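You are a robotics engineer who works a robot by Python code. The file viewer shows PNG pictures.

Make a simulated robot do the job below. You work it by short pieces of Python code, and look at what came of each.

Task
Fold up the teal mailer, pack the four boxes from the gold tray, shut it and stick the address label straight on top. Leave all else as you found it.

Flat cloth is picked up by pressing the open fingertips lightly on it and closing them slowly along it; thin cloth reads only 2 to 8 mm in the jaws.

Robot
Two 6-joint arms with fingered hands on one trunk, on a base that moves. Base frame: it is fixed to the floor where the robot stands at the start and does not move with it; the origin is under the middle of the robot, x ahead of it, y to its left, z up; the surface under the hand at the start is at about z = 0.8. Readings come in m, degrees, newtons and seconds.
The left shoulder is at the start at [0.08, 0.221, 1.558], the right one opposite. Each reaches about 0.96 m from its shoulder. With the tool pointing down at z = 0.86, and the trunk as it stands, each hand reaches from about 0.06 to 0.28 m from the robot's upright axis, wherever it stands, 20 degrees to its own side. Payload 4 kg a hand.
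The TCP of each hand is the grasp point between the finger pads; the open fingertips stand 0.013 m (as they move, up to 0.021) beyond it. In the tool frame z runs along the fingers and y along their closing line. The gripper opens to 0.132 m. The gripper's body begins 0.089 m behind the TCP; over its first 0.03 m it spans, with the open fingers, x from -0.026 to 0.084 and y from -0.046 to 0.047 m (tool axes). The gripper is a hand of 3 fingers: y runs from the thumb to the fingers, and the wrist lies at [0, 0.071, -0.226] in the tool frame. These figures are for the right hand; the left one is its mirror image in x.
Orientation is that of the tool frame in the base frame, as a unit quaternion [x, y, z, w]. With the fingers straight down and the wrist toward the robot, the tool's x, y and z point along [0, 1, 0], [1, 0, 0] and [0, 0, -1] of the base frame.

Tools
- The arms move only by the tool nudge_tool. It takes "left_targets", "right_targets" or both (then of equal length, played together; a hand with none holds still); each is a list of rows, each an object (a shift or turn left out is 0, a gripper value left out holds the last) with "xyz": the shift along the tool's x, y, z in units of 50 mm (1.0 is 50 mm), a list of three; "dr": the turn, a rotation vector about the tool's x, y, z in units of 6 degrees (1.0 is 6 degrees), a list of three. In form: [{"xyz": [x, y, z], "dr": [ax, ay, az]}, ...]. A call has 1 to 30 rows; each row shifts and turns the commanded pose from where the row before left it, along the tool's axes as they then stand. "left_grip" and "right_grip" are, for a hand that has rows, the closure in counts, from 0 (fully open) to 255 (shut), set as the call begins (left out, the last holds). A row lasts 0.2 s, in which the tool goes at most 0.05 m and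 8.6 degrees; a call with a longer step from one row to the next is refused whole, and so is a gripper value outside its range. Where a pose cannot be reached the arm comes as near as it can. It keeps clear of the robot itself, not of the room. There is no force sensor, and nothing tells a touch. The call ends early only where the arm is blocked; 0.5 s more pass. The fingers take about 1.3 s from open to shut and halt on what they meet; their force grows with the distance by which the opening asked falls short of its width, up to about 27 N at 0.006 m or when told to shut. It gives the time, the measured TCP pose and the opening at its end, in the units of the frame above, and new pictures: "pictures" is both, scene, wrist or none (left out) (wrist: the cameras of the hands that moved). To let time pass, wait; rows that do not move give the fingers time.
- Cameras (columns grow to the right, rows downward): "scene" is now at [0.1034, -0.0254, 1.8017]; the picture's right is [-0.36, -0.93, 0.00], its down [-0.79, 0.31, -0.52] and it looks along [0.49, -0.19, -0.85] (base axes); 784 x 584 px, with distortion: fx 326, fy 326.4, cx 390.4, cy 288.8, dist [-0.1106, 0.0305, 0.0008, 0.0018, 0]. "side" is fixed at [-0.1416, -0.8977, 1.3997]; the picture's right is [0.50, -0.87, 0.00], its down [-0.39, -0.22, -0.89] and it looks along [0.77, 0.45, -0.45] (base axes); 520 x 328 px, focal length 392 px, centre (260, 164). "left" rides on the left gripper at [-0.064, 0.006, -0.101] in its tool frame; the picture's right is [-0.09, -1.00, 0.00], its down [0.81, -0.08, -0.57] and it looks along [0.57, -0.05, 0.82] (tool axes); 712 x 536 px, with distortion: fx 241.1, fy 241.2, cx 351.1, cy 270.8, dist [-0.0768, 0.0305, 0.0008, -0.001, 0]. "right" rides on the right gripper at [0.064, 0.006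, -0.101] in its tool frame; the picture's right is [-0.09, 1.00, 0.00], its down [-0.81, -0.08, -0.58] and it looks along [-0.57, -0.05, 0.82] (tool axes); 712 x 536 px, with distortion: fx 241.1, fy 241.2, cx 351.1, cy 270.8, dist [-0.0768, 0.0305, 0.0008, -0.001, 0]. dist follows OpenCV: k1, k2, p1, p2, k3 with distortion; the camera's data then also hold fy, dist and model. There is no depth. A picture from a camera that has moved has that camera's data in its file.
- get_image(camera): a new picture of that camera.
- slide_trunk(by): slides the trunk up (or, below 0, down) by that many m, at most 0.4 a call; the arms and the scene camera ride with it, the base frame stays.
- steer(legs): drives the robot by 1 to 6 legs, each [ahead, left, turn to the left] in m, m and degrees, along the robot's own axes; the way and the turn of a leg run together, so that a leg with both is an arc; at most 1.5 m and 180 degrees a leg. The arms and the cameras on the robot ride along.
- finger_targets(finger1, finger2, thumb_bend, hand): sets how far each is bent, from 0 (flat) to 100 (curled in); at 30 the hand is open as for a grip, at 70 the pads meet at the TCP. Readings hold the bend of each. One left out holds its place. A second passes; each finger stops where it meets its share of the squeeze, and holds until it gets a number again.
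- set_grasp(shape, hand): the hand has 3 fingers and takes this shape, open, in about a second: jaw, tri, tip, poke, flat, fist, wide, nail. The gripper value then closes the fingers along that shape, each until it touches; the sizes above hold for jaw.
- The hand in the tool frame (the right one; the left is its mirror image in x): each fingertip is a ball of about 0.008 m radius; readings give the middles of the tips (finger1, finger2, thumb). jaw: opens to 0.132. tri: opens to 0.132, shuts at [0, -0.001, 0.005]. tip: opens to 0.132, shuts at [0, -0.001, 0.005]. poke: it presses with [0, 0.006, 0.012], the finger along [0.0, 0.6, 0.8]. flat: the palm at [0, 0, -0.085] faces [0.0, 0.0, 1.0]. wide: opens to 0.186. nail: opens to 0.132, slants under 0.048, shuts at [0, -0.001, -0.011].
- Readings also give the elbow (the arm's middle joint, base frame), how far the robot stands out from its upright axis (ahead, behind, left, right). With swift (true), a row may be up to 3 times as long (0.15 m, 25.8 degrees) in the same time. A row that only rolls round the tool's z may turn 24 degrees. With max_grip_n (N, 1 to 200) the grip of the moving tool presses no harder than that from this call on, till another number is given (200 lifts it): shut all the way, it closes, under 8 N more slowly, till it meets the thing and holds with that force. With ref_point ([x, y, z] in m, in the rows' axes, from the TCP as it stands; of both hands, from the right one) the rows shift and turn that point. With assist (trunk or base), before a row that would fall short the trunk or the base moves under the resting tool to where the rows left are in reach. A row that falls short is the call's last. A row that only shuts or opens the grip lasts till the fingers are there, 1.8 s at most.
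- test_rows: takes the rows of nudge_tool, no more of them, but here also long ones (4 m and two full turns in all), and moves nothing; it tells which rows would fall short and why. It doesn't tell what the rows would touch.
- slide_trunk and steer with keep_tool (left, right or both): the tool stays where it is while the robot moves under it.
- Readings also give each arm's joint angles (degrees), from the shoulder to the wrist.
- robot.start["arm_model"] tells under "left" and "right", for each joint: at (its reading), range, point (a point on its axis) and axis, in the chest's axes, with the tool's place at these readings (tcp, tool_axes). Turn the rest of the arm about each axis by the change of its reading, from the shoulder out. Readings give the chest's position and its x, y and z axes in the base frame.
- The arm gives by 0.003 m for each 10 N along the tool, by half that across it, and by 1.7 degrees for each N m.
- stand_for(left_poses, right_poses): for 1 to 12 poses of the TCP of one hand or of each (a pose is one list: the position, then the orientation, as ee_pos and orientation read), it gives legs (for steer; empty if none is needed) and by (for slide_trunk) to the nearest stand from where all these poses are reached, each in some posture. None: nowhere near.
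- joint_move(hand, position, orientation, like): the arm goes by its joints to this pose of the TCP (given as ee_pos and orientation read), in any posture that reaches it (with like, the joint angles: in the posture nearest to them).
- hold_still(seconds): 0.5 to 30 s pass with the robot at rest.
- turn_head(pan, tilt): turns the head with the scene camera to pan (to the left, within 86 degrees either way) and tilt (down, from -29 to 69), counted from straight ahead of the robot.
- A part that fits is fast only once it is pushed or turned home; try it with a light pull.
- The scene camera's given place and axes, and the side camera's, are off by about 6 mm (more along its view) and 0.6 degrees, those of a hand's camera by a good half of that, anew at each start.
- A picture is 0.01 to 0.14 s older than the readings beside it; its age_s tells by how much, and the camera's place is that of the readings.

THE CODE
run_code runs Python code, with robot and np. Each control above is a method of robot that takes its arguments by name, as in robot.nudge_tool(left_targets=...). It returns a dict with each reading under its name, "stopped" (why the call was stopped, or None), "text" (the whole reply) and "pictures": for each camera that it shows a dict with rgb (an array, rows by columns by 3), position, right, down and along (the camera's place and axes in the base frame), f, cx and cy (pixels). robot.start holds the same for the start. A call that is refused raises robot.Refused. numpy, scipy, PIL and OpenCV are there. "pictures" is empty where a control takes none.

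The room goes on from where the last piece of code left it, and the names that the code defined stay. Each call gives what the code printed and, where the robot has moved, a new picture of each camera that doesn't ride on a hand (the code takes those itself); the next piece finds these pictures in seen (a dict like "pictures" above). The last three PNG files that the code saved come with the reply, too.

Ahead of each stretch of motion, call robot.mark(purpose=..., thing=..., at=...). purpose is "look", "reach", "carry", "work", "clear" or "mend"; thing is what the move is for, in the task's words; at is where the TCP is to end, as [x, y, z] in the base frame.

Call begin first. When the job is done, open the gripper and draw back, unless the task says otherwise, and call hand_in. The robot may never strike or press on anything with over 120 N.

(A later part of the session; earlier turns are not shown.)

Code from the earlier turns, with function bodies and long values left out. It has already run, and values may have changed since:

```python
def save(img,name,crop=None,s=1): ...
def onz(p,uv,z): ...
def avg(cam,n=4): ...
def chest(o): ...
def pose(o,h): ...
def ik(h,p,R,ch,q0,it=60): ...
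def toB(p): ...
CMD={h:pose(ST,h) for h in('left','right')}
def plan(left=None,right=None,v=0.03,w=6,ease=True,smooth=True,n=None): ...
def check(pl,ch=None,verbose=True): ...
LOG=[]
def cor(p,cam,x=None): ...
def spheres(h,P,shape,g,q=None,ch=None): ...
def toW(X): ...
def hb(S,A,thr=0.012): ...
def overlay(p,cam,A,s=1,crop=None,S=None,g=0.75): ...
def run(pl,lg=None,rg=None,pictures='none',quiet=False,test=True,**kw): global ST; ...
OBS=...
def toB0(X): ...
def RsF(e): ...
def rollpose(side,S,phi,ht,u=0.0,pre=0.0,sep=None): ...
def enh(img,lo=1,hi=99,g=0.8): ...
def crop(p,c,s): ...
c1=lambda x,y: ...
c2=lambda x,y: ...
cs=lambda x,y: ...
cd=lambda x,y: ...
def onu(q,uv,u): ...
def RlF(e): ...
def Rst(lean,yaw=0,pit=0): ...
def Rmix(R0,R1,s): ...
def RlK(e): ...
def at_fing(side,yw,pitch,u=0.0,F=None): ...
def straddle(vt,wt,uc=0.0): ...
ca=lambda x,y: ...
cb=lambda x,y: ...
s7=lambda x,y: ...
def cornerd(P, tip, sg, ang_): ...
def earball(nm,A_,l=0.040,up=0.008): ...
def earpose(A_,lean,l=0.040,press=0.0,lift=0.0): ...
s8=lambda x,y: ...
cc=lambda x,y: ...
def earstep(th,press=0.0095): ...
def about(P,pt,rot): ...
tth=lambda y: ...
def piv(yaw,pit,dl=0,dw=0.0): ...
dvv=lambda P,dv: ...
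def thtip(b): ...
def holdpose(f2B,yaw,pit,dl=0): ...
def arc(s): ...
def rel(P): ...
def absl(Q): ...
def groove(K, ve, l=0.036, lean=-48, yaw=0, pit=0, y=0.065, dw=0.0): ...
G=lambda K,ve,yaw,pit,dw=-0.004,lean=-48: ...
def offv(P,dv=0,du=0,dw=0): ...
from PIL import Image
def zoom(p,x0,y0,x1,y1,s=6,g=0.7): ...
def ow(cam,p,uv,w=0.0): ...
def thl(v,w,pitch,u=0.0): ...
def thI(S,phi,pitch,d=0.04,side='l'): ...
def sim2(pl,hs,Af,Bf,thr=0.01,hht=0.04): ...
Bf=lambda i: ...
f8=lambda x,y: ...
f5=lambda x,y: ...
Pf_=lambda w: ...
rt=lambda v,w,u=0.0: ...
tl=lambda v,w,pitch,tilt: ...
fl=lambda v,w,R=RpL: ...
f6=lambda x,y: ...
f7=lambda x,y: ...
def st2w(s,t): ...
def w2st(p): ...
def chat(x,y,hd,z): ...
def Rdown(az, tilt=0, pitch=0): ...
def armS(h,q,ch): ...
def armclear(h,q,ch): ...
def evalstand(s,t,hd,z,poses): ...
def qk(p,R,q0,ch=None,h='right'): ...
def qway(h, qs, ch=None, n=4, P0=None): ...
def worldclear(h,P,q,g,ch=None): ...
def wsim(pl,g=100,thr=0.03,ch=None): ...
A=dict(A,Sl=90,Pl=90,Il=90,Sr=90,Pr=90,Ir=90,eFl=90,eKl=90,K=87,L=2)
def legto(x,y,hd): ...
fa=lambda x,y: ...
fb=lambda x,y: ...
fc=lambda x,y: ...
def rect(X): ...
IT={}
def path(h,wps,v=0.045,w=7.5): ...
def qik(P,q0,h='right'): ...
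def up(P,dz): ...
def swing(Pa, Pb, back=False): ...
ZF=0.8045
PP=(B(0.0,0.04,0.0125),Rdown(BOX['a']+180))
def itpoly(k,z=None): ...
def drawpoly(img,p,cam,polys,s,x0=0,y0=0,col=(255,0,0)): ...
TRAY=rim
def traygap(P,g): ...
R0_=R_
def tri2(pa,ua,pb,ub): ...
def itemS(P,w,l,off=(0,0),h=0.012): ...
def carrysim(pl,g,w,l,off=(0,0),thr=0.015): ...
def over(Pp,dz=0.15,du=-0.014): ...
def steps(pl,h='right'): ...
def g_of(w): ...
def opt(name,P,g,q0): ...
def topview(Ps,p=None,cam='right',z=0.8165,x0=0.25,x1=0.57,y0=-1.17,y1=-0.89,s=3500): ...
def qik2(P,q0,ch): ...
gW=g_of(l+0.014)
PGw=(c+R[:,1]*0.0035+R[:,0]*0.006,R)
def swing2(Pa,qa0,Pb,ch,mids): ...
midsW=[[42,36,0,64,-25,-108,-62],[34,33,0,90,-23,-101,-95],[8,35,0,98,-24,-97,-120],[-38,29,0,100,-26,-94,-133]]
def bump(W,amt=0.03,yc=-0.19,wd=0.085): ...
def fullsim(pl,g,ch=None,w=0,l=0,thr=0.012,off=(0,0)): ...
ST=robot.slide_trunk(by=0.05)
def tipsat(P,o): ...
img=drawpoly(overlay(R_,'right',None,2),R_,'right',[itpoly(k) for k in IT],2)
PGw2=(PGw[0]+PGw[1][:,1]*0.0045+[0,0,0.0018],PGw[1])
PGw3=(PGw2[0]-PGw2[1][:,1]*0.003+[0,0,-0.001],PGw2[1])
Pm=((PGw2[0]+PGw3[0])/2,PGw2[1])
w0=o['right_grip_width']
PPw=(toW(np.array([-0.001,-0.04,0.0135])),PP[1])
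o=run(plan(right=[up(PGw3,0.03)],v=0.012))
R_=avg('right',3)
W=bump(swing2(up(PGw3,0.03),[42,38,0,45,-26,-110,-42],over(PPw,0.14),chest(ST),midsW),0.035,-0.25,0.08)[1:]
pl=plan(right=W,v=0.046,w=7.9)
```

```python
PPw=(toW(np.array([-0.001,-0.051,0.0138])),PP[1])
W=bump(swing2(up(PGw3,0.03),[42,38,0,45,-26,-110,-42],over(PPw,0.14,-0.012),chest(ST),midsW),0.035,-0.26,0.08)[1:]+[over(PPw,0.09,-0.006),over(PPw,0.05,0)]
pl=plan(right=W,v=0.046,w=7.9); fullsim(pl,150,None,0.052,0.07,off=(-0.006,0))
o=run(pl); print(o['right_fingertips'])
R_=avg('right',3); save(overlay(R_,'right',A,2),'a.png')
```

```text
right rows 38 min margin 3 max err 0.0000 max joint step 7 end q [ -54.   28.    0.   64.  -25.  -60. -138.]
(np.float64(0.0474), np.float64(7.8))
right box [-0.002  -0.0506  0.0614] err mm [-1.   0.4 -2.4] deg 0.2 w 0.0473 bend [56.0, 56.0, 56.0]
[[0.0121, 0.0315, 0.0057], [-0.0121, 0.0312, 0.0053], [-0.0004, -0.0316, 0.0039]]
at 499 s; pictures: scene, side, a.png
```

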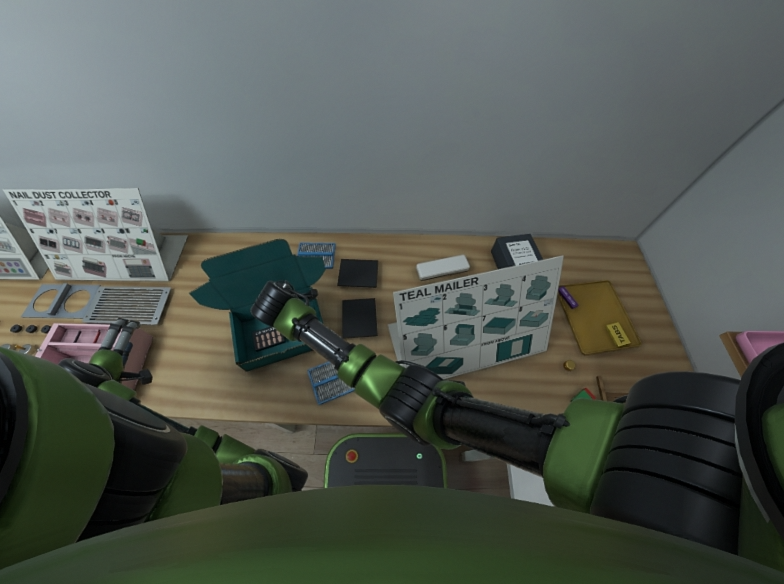

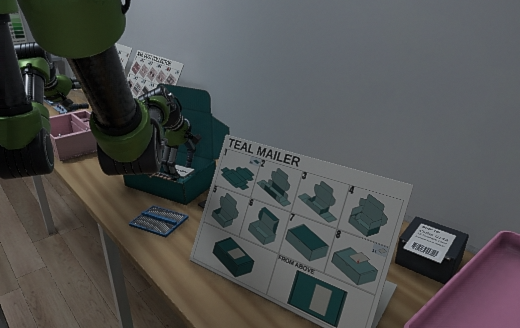

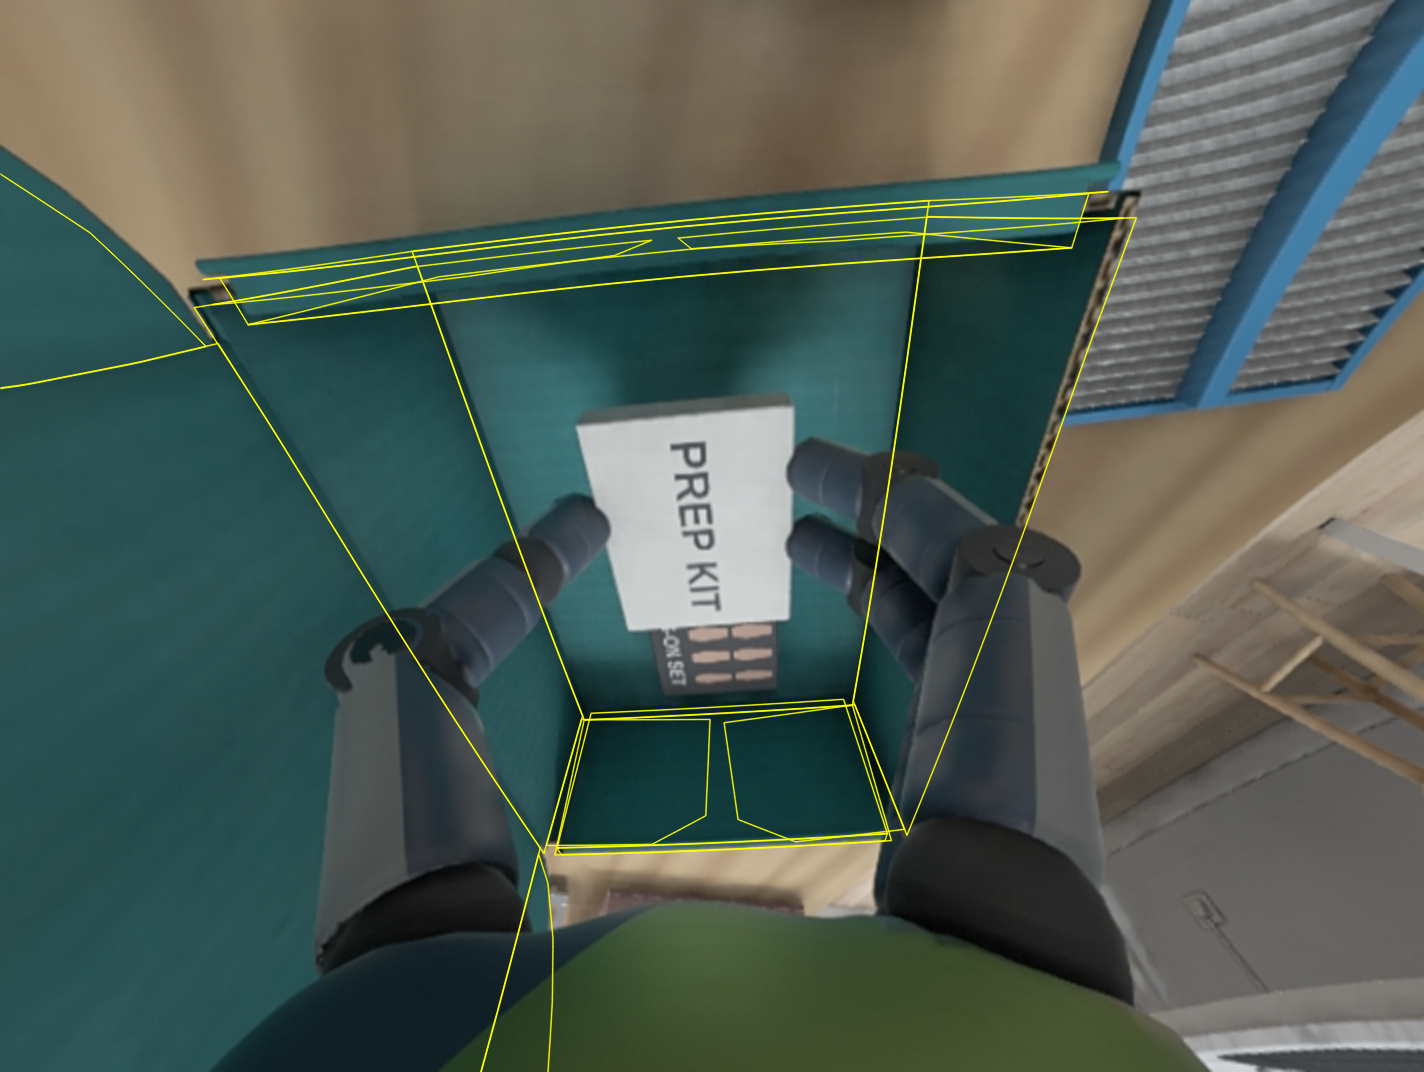

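```python
PPw=(toW(np.array([-0.0005,-0.051,0.0162])),PP[1])
o=run(plan(right=[up(PPw,0.015),PPw],v=0.018))
robot.mark(purpose='clear',thing='white box in the mailer',at=over(PPw,0.14)[0].tolist())
gY=136
o=run({'right':[PPw]*2},rg=gY)
R_=avg('right',3); save(overlay(R_,'right',A,2),'a.png')
ITW=IT.pop('white')
IT['yellow']=(IT['yellow'][0]+[0.002,0.0005,0],)+IT['yellow'][1:]
c,az,w,l=IT['yellow']; PGy=(np.r_[c[:2],0.8172],Rdown(az)); print(traygap(PGy,gY))
mids=[[42,31,0,98,-22,-92,-143],[8,35,0,98,-24,-94,-138],[-38,29,0,100,-26,-94,-136]]
Wy=bump(swing2(up(PGy,0.08),[49,26,0,67,-21,-58,-147],over(PPw,0.14,-0.012),chest(ST),mids),0.035,-0.26,0.08)
pl=plan(right=[over(PPw,0.05,0),over(PPw,0.09,-0.006)]+Wy[::-1]+[up(PGy,0.03)],v=0.046,w=7.9); fullsim(pl,gY)
```

```text
right box [-0.0007 -0.0516  0.0167] err mm [-0.2 -0.6  0.5] deg 0.1 w 0.0473 bend [56.0, 56.0, 56.0]
right box [-0.0008 -0.0517  0.0164] err mm [-0.3 -0.7  0.2] deg 0.2 w 0.0608 bend [52.0, 52.0, 51.0]
{'rim': np.float64(3.2), 'yellow': np.float64(9.1), 'purple': np.float64(101.5)}
right rows 38 min margin 20 max err 0.0000 max joint step 7 end q [  49.   25.    0.   65.  -22.  -56. -145.]
0 [ 0.648 -0.171  0.845]  {'L': (12, 'th0')} 
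30 [ 0.366 -1.046  1.058] {'shelfA': 38}  
31 [ 0.353 -1.056  1.025] {'shelfA': 26}  
32 [ 0.345 -1.063  0.991] {'shelfA': 21}  
33 [ 0.339 -1.063  0.959] {'shelfA': 25}  
34 [ 0.335 -1.062  0.928] {'shelfA': 33}  
(np.float64(0.0469), np.float64(6.1))
at 502 s; pictures: scene, side, a.png
```

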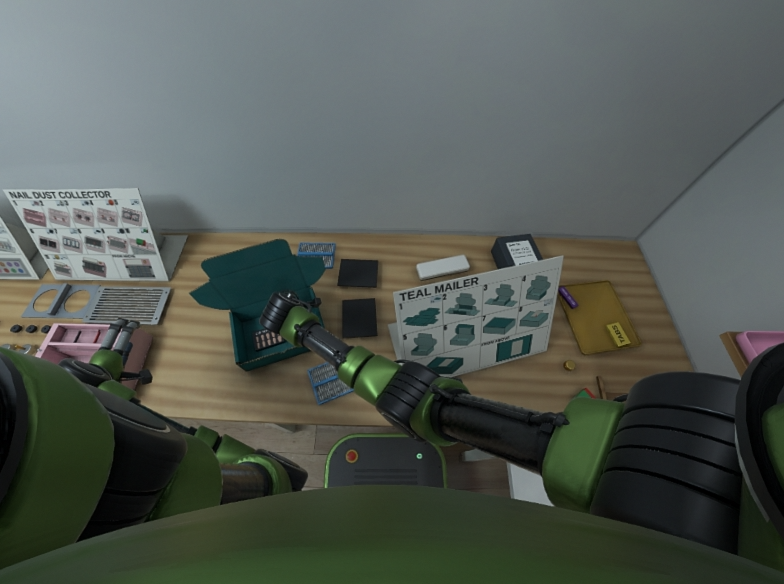

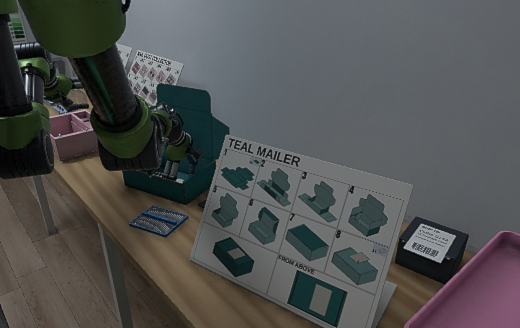

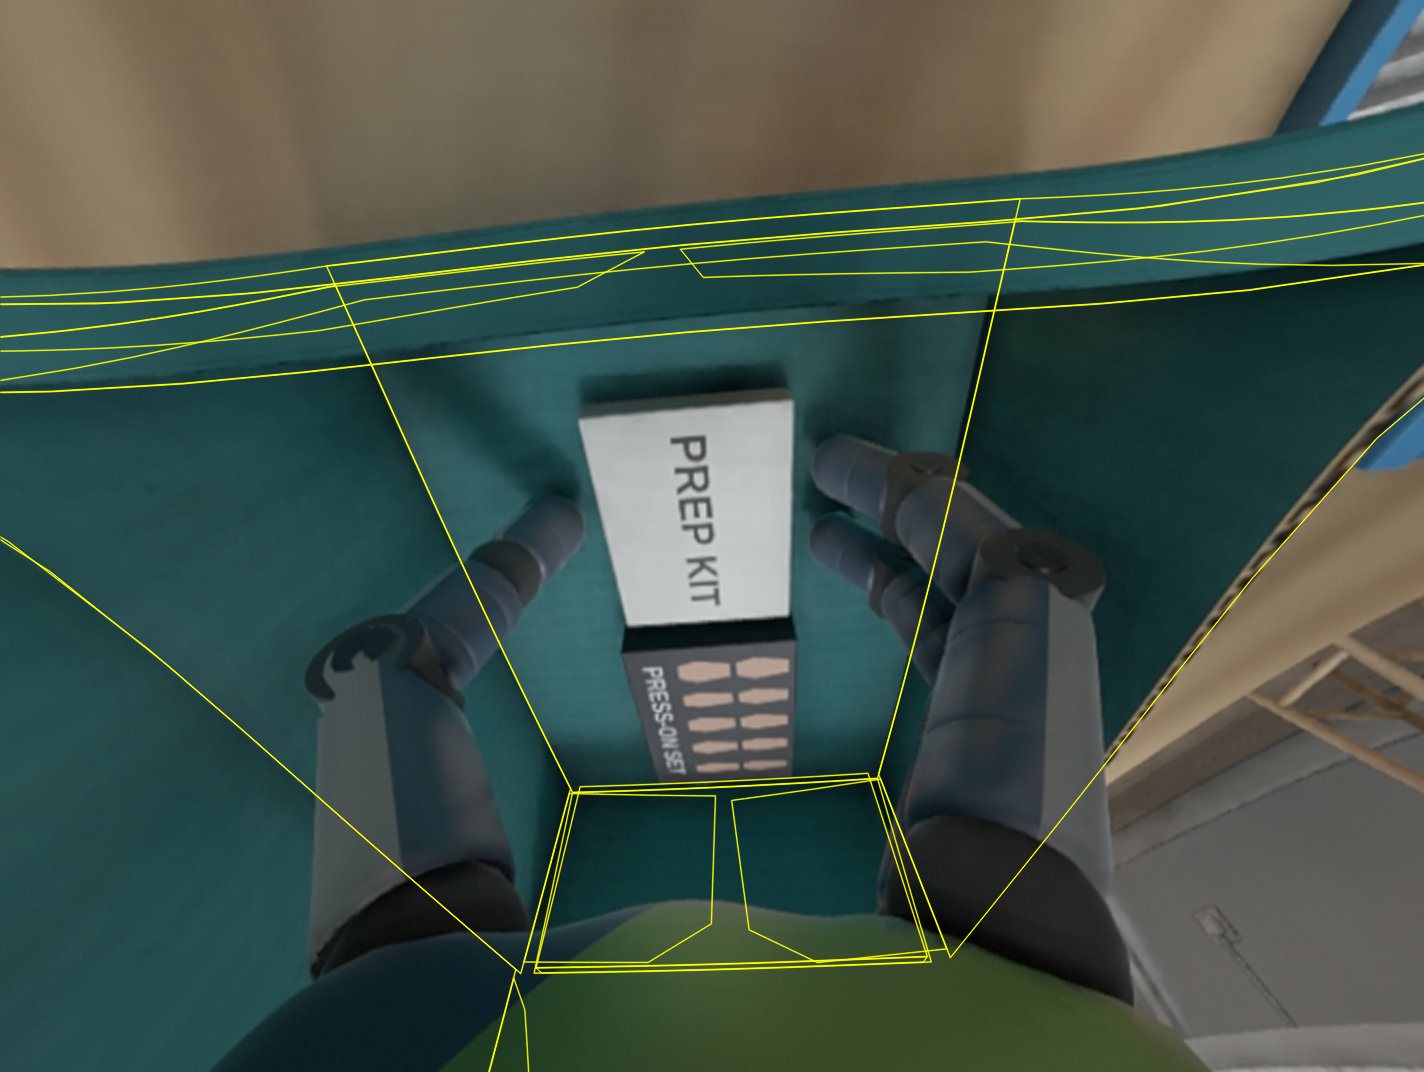

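```python
midsY=[[43,27,0,84,-22,-76,-146],[33,33,0,97,-22,-92,-142],[8,35,0,98,-24,-94,-138],[-38,29,0,100,-26,-94,-136]]
PGy=(PGy[0]+PGy[1][:,1]*0.002,PGy[1]); print(traygap(PGy,gY))
Wy=bump(swing2(up(PGy,0.045),[49,26,0,67,-21,-58,-147],over(PPw,0.14,-0.012),chest(ST),midsY),0.035,-0.26,0.08)
pl=plan(right=[over(PPw,0.05,-0.002),over(PPw,0.09,-0.008)]+Wy[::-1]+[up(PGy,0.03)],v=0.046,w=7.9); fullsim(pl,gY)
Q=check(pl)['right']; print([round(1000*worldclear('right',P,q,gY)['shelfA']) for P,q in list(zip(pl['right'],Q))[-12:]], [P[0].round(3).tolist() for P in pl['right'][-10:]])
```

```text
{'rim': np.float64(5.2), 'yellow': np.float64(8.1), 'purple': np.float64(100.8)}
right rows 36 min margin 20 max err 0.0000 max joint step 7 end q [  49.   25.    0.   65.  -22.  -56. -145.]
(np.float64(0.0479), np.float64(6.5))
right rows 36 min margin 20 max err 0.0000 max joint step 7 end q [  49.   25.    0.   65.  -22.  -56. -145.]
[156, 133, 111, 93, 79, 67, 58, 51, 49, 52, 58, 69] [[0.473, -0.996, 1.104], [0.447, -1.013, 1.078], [0.426, -1.025, 1.046], [0.407, -1.035, 1.014], [0.389, -1.042, 0.983], [0.372, -1.05, 0.954], [0.357, -1.055, 0.926], [0.345, -1.057, 0.898], [0.335, -1.058, 0.872], [0.333, -1.058, 0.847]]
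at 502 s; pictures: none, as the robot has not moved
```

```python
n0=5
o=run({'right':pl['right'][:n0+1]},quiet=True) if False else None
robot.mark(purpose='reach',thing='yellow box on the gold tray',at=PGy[0].tolist())
o=run(pl); print(pose(o,'right')[0]-CMD['right'][0])
R_=avg('right',3)
img=drawpoly(overlay(R_,'right',None,2),R_,'right',[itpoly(k) for k in IT],2)
drawpoly(img,R_,'right',[TRAY],2,col=(0,255,0))
save(img,'a.png'); save(topview([(PGy,gY)],R_),'b.png')
```

```text
right box [-0.337  -0.9298  0.0422] err mm [-1.6  1.  -1.3] deg 0.3 w 0.0611 bend [52.0, 52.0, 51.0]
[-0.00165345  0.00099504 -0.0013    ]
at 511 s; pictures: scene, side, a.png, b.png
```

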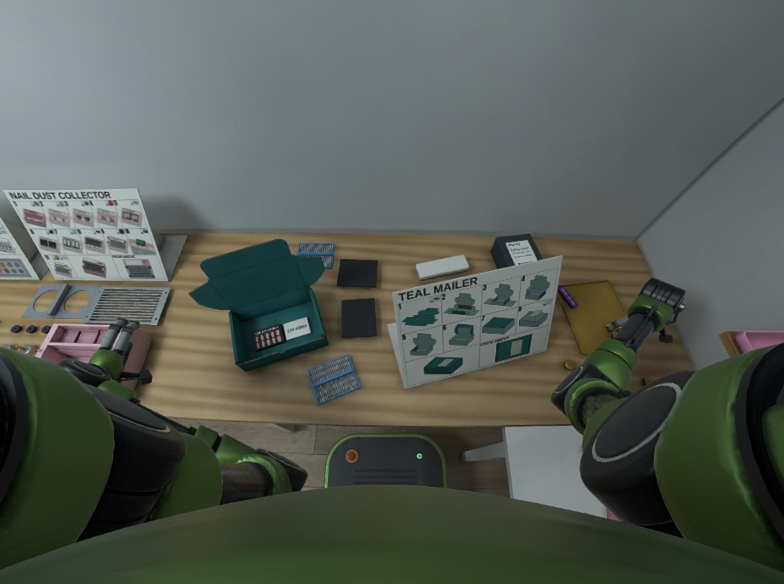

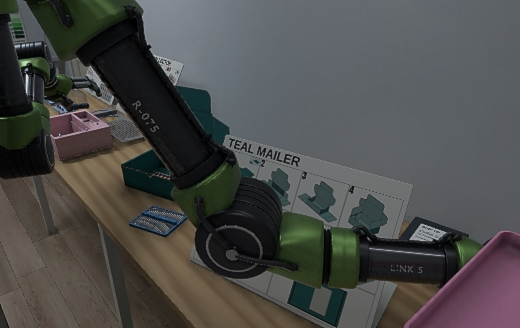

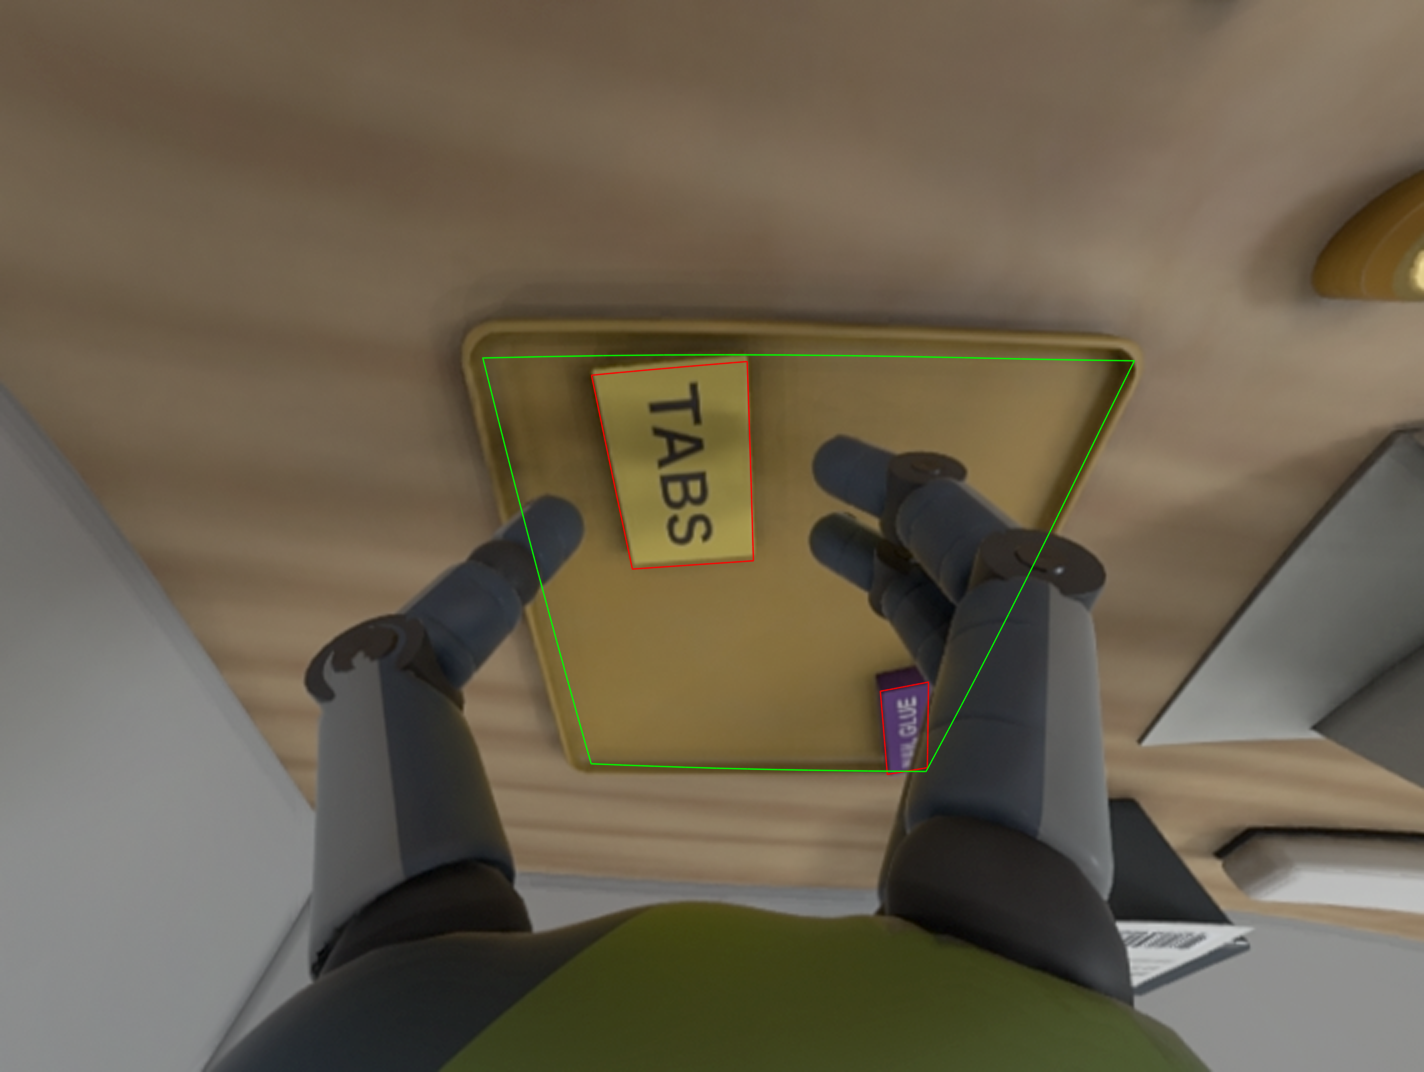

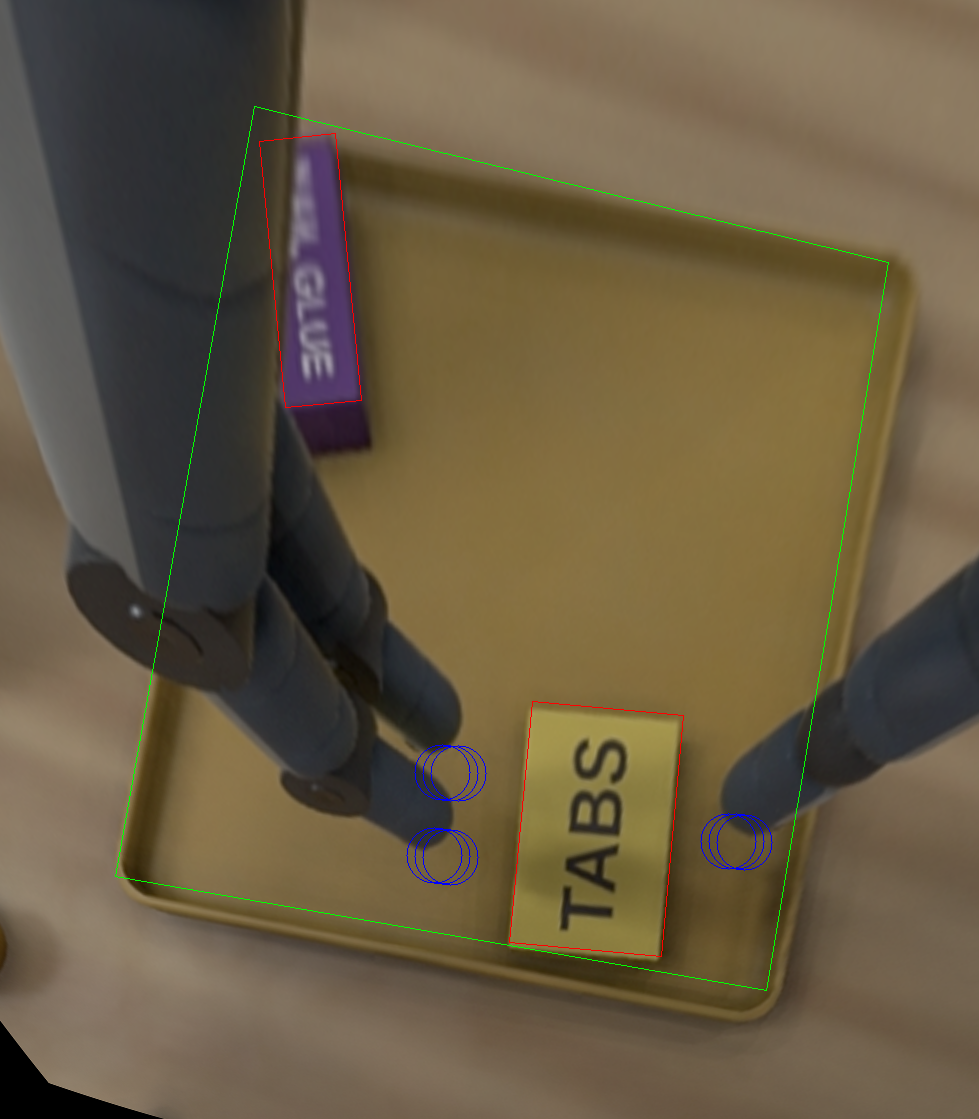

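```python
PGy=(np.r_[PGy[0][:2],0.8166]+PGy[1][:,1]*-0.001,PGy[1])
o=run(plan(right=[PGy],v=0.012)); print(pose(o,'right')[0])
o=run({'right':[PGy]*5},rg=255,max_grip_n=10); zg=pose(o,'right')[0][2]
w0=o['right_grip_width']; print(zg,o['right_fingertips'])
assert 0.036<w0<0.046
PPy=(toW(np.array([-0.001,0.036,0.0145+zg-ZF])),PP[1])
robot.mark(purpose='carry',thing='yellow box into the mailer',at=PPy[0].tolist())
o=run(plan(right=[up(PGy,0.035)],v=0.014)); print(o['right_fingertips'])
R_=avg('right',3); save(overlay(R_,'right',None,2),'a.png')
W=bump(swing2(up(PGy,0.05),[49,26,0,67,-21,-58,-147],over(PPy,0.13,-0.012),chest(ST),midsY),0.03,-0.2,0.085)+[over(PPy,0.08,-0.006),over(PPy,0.04,0)]
pl=plan(right=W,v=0.046,w=7.9); fullsim(pl,170,None,0.044,0.07)
print(qik2(PPy,[-61,41,0,42,-31,-55,-126],chest(ST)))
```

```text
right box [-0.337  -0.931   0.0151] err mm [-1.5  0.8  2.2] deg 0.1 w 0.061 bend [52.0, 52.0, 52.0]
[ 0.3317 -1.0587  0.8188]
right box [-0.3373 -0.9327  0.0134] err mm [-1.8 -0.9  0.5] deg 0.1 w 0.0403 bend [58.0, 58.0, 58.0]
0.8171 [[0.0117, 0.0285, 0.0057], [-0.0119, 0.028, 0.0055], [0.0002, -0.0278, 0.0043]]
right box [-0.3374 -0.9321  0.0455] err mm [-2.  -0.3 -2.4] deg 0.2 w 0.0406 bend [58.0, 58.0, 58.0]
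[[0.0117, 0.0285, 0.0057], [-0.0119, 0.028, 0.0055], [0.0002, -0.0278, 0.0043]]
right rows 37 min margin 21 max err 0.0000 max joint step 9 end q [ -61.   40.    0.   44.  -31.  -56. -127.]
(np.float64(0.0472), np.float64(4.5))
[ -61.14669549   44.54547237    0.           28.19782879  -35.81059981
  -46.80668814 -119.34394967]
at 515 s; pictures: scene, side, a.png
```

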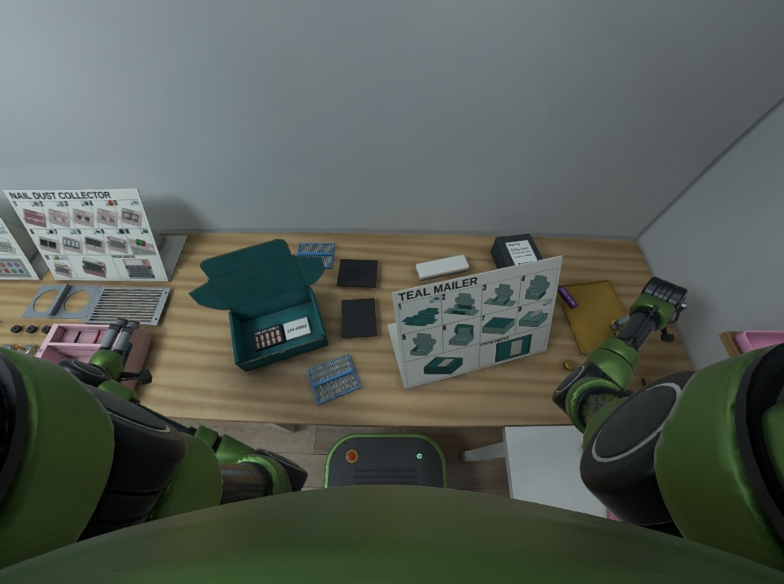

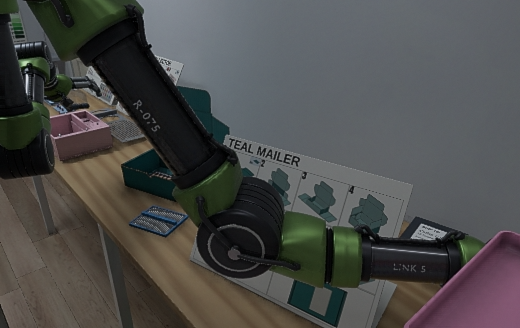

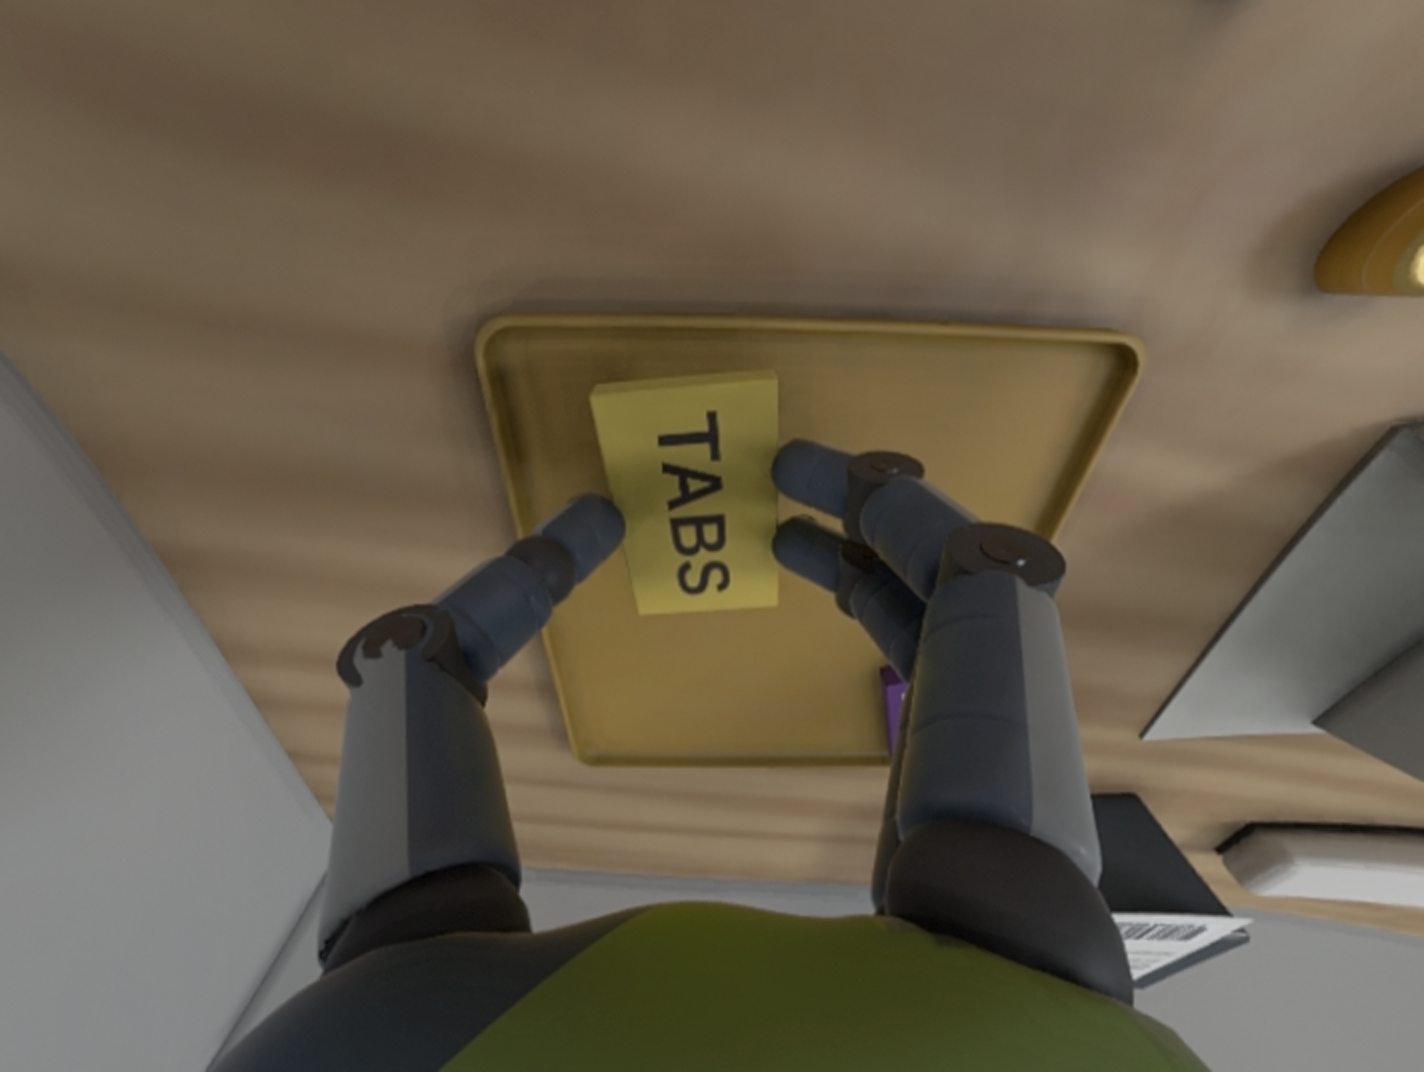

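```python
o=run(pl)
assert abs(o['right_grip_width']-0.0405)<0.003
e=pose(o,'right')[0][2]-CMD['right'][0][2]
PPy2=up(PPy,0.0005)
o=run(plan(right=[up(PPy2,0.012),PPy2],v=0.016))
R_=avg('right',3); save(overlay(R_,'right',A,2),'a.png')
```

```text
right box [-0.001   0.0387  0.0652] err mm [-0.   2.7 -1.9] deg 0.1 w 0.0002 bend [72.0, 72.0, 70.0]
Traceback (most recent call last):
  File "code344", line 2, in <module>
    assert abs(o['right_grip_width']-0.0405)<0.003
           ^^^^^^^^^^^^^^^^^^^^^^^^^^^^^^^^^^^^^^^
AssertionError
at 526 s; pictures: scene, side
```

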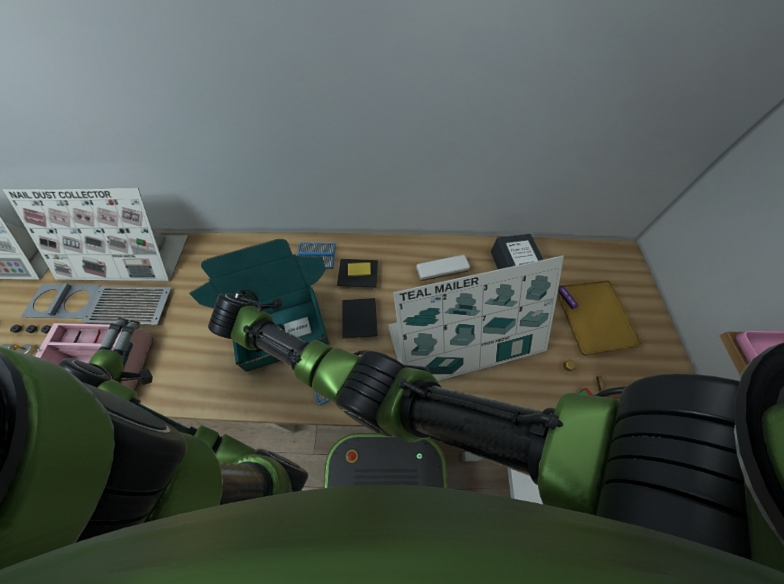

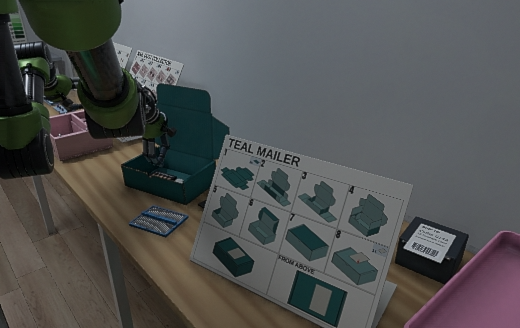

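```python
for o_ in LOG[-3:]: print(o_['time'],o_['right_ee_pos'],o_['right_grip_width'],o_['right_fingertips'])
S_=avg('scene',6)
Image.fromarray(zoom(S_,280,225,420,350,9)).save('a.png')
print(OBS if 'OBS' in globals() else None)
```

```text
515.4 [0.3313, -1.0598, 0.8492] 0.0406 [[0.0117, 0.0285, 0.0057], [-0.0119, 0.028, 0.0055], [0.0002, -0.0278, 0.0043]]
522.8 [0.635, -0.186, 1.0345] 0.0002 [[0.0116, 0.0028, 0.0056], [-0.012, 0.0028, 0.0038], [-0.0002, -0.004, 0.0031]]
525.3 [0.6458, -0.0817, 0.8689] 0.0002 [[0.0116, 0.0028, 0.0056], [-0.012, 0.0028, 0.0038], [-0.0002, -0.004, 0.0031]]
{'pink': ([(0.072, 0.256), (-0.102, 0.326), (-0.01, 0.55), (0.165, 0.48)], 0.095), 'grille': ([(0.11, 0.237), (0.232, 0.19), (0.33, 0.43), (0.2, 0.47)], 0.015), 'cardL': ([(0.26, 0.198), (0.41, 0.13), (0.53, 0.42), (0.38, 0.5)], 0.25), 'filtF': ([(-0.187, -0.161), (-0.187, -0.282), (-0.286, -0.282), (-0.286, -0.162)], 0.012), 'pad1': ([(-0.019, -0.309), (-0.055, -0.42), (-0.175, -0.382), (-0.141, -0.272)], 0.011), 'pad2': ([(0.125, -0.36), (0.035, -0.318), (-0.015, -0.425), (0.08, -0.47)], 0.011), 'filtB': ([(0.15, -0.208), (0.245, -0.248), (0.2, -0.357), (0.105, -0.32)], 0.012), 'cardR': ([(-0.143, -0.41), (-0.335, -0.385), (-0.38, -0.75), (-0.19, -0.77)], 0.01), 'wall': ([(0.57, 0.45), (0.2, -0.45), (0.4, -0.55), (0.8, 0.35)], 2)}
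at 530 s; pictures: a.png
```

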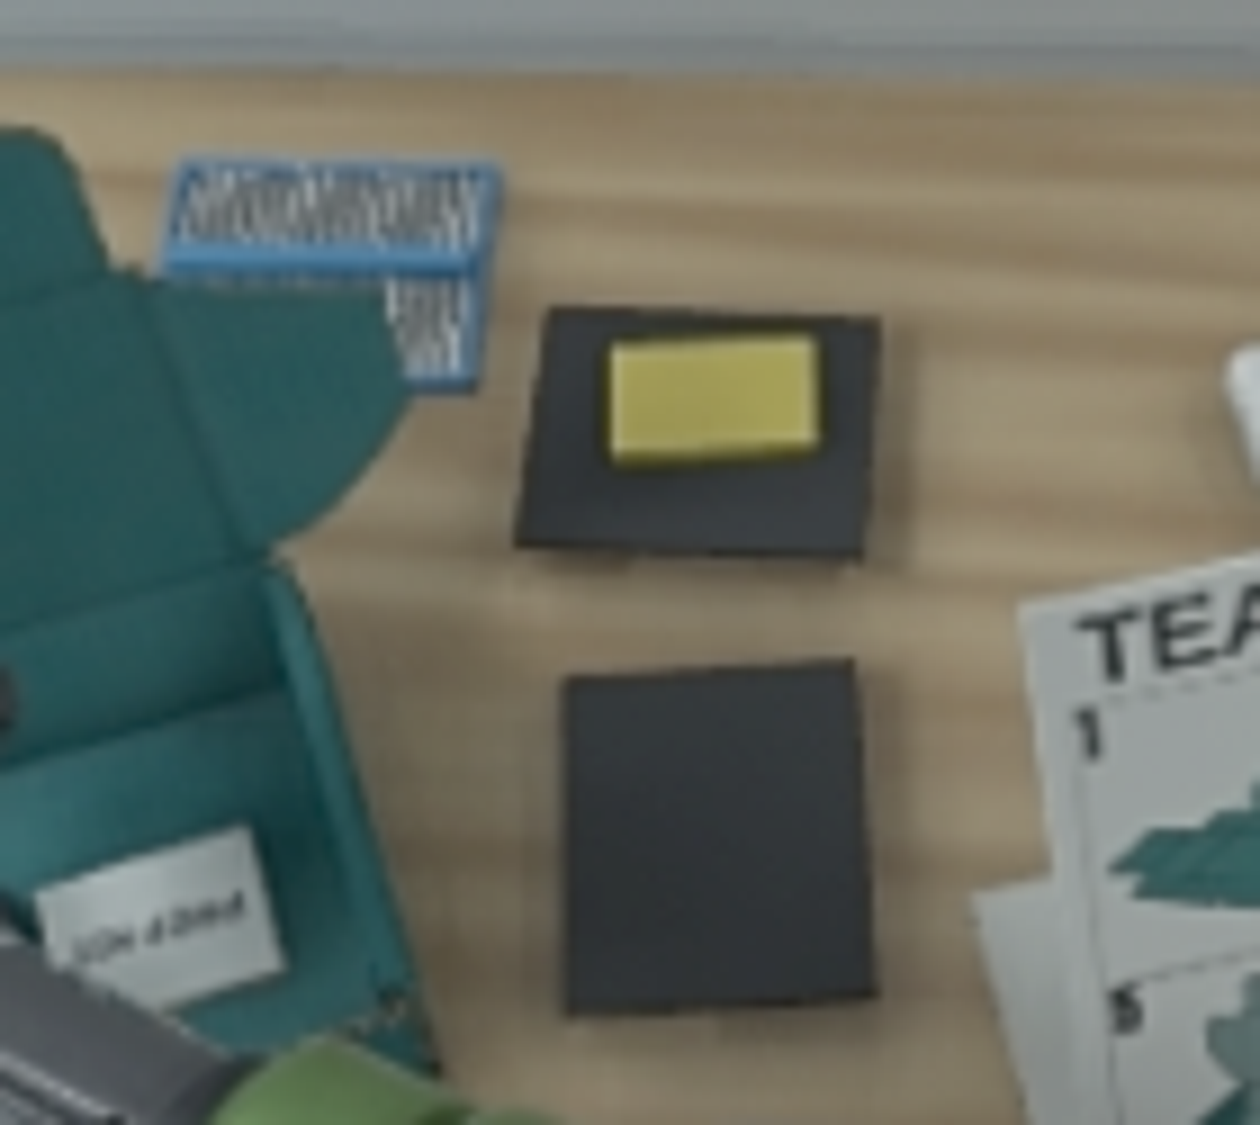

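```python
Image.fromarray(zoom(R_,270,170,440,320,8)).save('a.png')
q=cor(R_,'right'); Pl=(np.array([0.3313,-1.0598,0.8492]),PGy[1])
# top face from known size
for z in (0.842,0.844,0.846,0.848):
    X=onz(q,(np.array([(591,394),(777,381),(777,605),(640,614)])+0.5)/2-0.5,z); print(z,rect(X)[2:],np.linalg.norm(X-np.roll(X,1,0),axis=1).round(4))
for z in (0.8125,0.8145,0.8165,0.8185):
    X=onz(cor(R0_,'right'),(np.array([(516,244),(602,213),(654,358),(579,380)])+0.5)/2-0.5,z); print(z,np.linalg.norm(X-np.roll(X,1,0),axis=1).round(4))
```

```text
0.842 (np.float64(0.04403818978694482), np.float64(0.07150666045550397)) [0.0719 0.0441 0.0711 0.044 ]
0.844 (np.float64(0.04325873293326086), np.float64(0.07024102358791837)) [0.0706 0.0433 0.0699 0.0432]
0.846 (np.float64(0.04247927607957711), np.float64(0.06897538672033278)) [0.0693 0.0425 0.0686 0.0424]
0.848 (np.float64(0.041699819225893144), np.float64(0.06770974985274719)) [0.0681 0.0418 0.0674 0.0416]
0.8125 [0.0701 0.0436 0.0703 0.0439]
0.8145 [0.0696 0.0432 0.0698 0.0436]
0.8165 [0.069  0.0429 0.0692 0.0433]
0.8185 [0.0685 0.0425 0.0687 0.0429]
at 530 s; pictures: a.png
```

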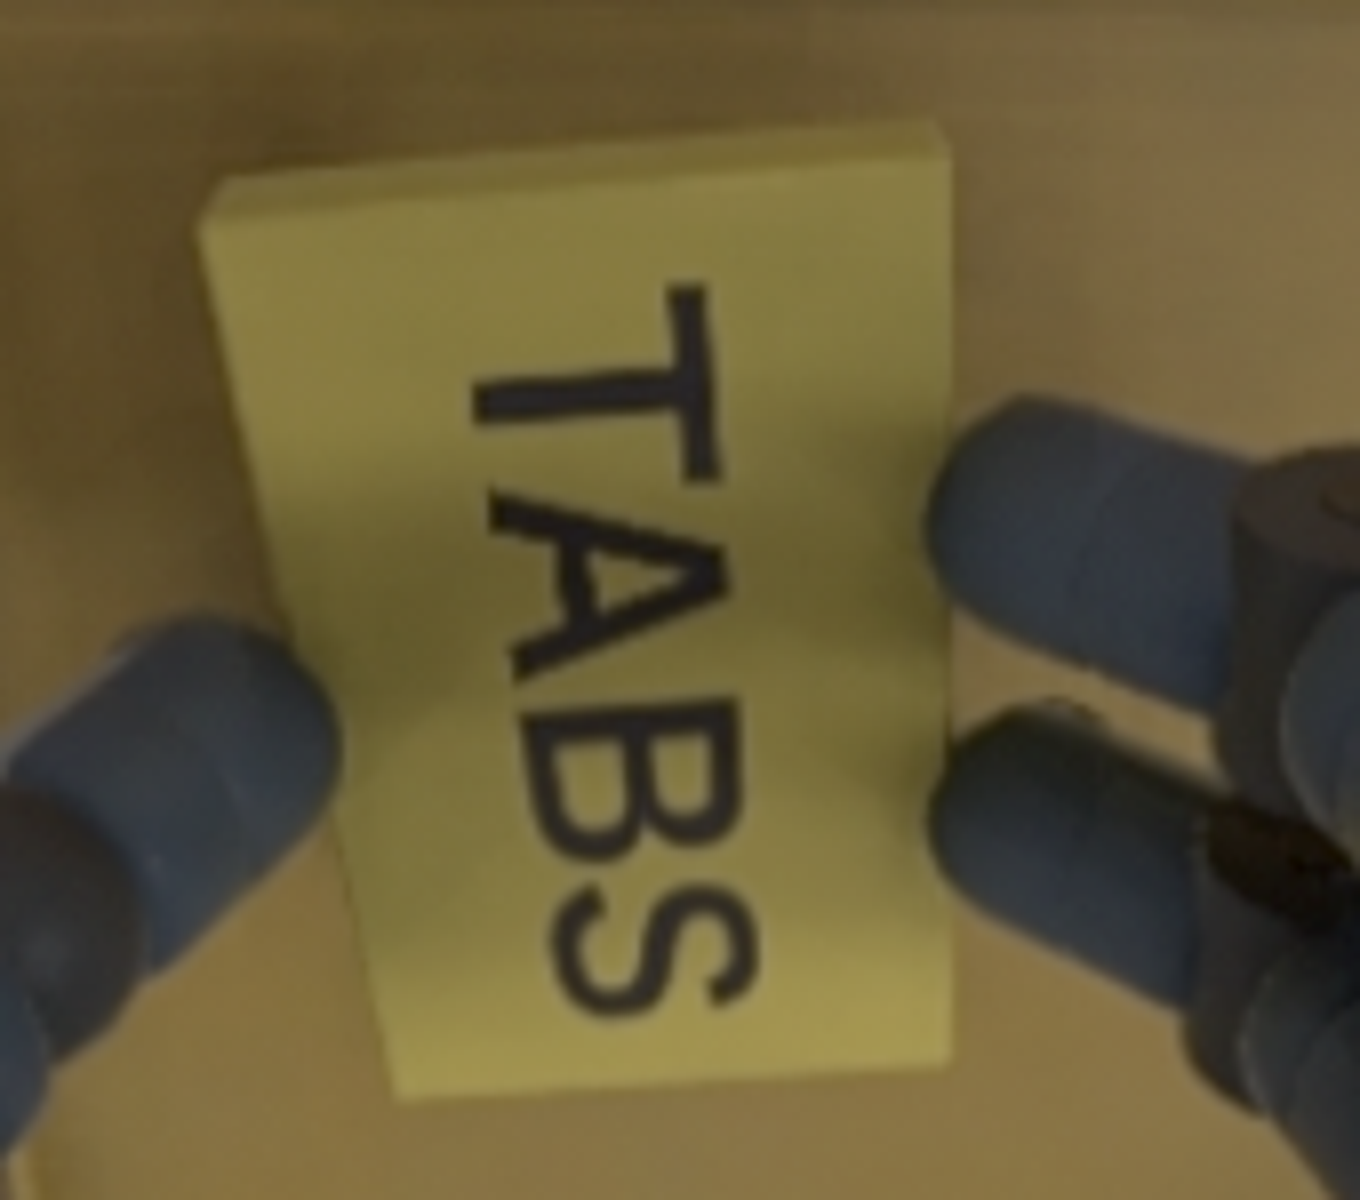

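```python
top=(np.array([(200,225),(950,155)])+0.5)/8-0.5+[270,170]; bot=(np.array([(228,178),(935,118)])+0.5)/8-0.5+[270,170]
Xt=onz(q,top,0.844)
for t_ in (0.006,0.008,0.010,0.012): print(t_,((onz(q,bot,0.844-t_)-Xt)[:,:2]*1000).round(1).tolist())
ZP=0.8017+0.011
uv=(np.array([(612,345),(815,335),(820,440),(613,452)])+0.5)/9-0.5+[280,225]
Y=onz(cor(S_,'scene'),uv,ZP+0.008); print(Y.round(4),rect(Y),toB(Y.mean(0)))
P2=onz(cor(S_,'scene'),(np.array([(548,308),(880,318),(862,552),(515,540)])+0.5)/9-0.5+[280,225],ZP); print(P2.round(4),toB0(P2).round(3))
e1=(Y[1]-Y[0]+Y[2]-Y[3]); azl=np.degrees(np.arctan2(e1[1],e1[0])); print(azl)
cy=np.r_[Y.mean(0)[:2],ZP+0.0125]
for az_,q7 in ((azl+270,-140),(azl+90,40),(azl+180,-50)):
  for tilt in (0,-10,10):
    P=(cy,Rdown(az_,tilt)); qq,e=ik('right',*P,chest(ST),np.array([-30,30,0,60,-20,-60,q7],float),300)
    print(round(az_),tilt,'e%.4f'%e,qq.round(0),{k:round(v*1000) for k,v in worldclear('right',P,qq,136).items()},hb(spheres('right',P,'jaw',136,qq),A,0.04))
```

```text
0.006 [[-0.8, 0.8], [-0.5, -0.1]]
0.008 [[-0.3, 0.3], [0.1, 0.1]]
0.01 [[0.3, -0.2], [0.7, 0.3]]
0.012 [[0.8, -0.8], [1.3, 0.5]]
[[ 0.8168 -0.3615  0.8207]
 [ 0.7989 -0.431   0.8207]
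 [ 0.7562 -0.4201  0.8207]
 [ 0.7734 -0.3507  0.8207]] (array([ 0.7862963 , -0.39082961,  0.8207    ]), np.float64(33.549039588652164), np.float64(0.07163158866190385), np.float64(0.04439591813872166)) [ 0.13246873 -0.273497    0.01695399]
[[ 0.845  -0.3443  0.8127]
 [ 0.8042 -0.4565  0.8127]
 [ 0.7134 -0.422   0.8127]
 [ 0.7544 -0.3102  0.8127]] [[ 0.122 -0.353  0.009]
 [ 0.074 -0.462  0.009]
 [-0.015 -0.422  0.009]
 [ 0.034 -0.313  0.009]]
-104.20935040245404
166 0 e0.0001 [ -30.   42.    0.   32.  -26.  -40. -139.] {'shelfA': 333, 'cardA': -6, 'shelfH': 679, 'cardH': 124} {'table': (8, 'f12')}
166 -10 e0.0000 [ -27.   37.    0.   40.  -12.  -38. -147.] {'shelfA': 330, 'cardA': -22, 'shelfH': 646, 'cardH': 110} {'table': (6, 'f12')}
166 10 e0.0084 [ -33.   49.    0.   17.  -40.  -41. -130.] {'shelfA': 333, 'cardA': 24, 'shelfH': 714, 'cardH': 145} {'Wr': (10, 'wrist'), 'table': (6, 'f22')}
-14 0 e0.0957 [-25.  60.   0.   3.  12. -99.  18.] {'shelfA': 333, 'cardA': 85, 'shelfH': 755, 'cardH': 233} {'table': (8, 'f12')}
-14 -10 e0.1080 [ -28.   61.    0.    2.    7. -101.   25.] {'shelfA': 333, 'cardA': 88, 'shelfH': 779, 'cardH': 241} {'table': (6, 'f12')}
-14 10 e0.0874 [-22.  58.   0.   8.  18. -99.  11.] {'shelfA': 333, 'cardA': 73, 'shelfH': 725, 'cardH': 228} {'table': (6, 'f22')}
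76 0 e0.0565 [-32.  45.   0.  32. -33. -90. -57.] {'shelfA': 333, 'cardA': 22, 'shelfH': 757, 'cardH': 211} {'table': (8, 'f12')}
76 -10 e0.0438 [-34.  54.   0.  11. -38. -80. -44.] {'shelfA': 333, 'cardA': 51, 'shelfH': 748, 'cardH': 190} {'L': (37, 'wrist'), 'T': (39, 'wrist'), 'Wr': (9, 'wrist'), 'table': (6, 'f12')}
76 10 e0.0831 [-31.  46.   0.  31. -30. -97. -64.] {'shelfA': 333, 'cardA': 31, 'shelfH': 764, 'cardH': 222} {'table': (6, 'f22')}
at 530 s; pictures: none, as the robot has not moved
```

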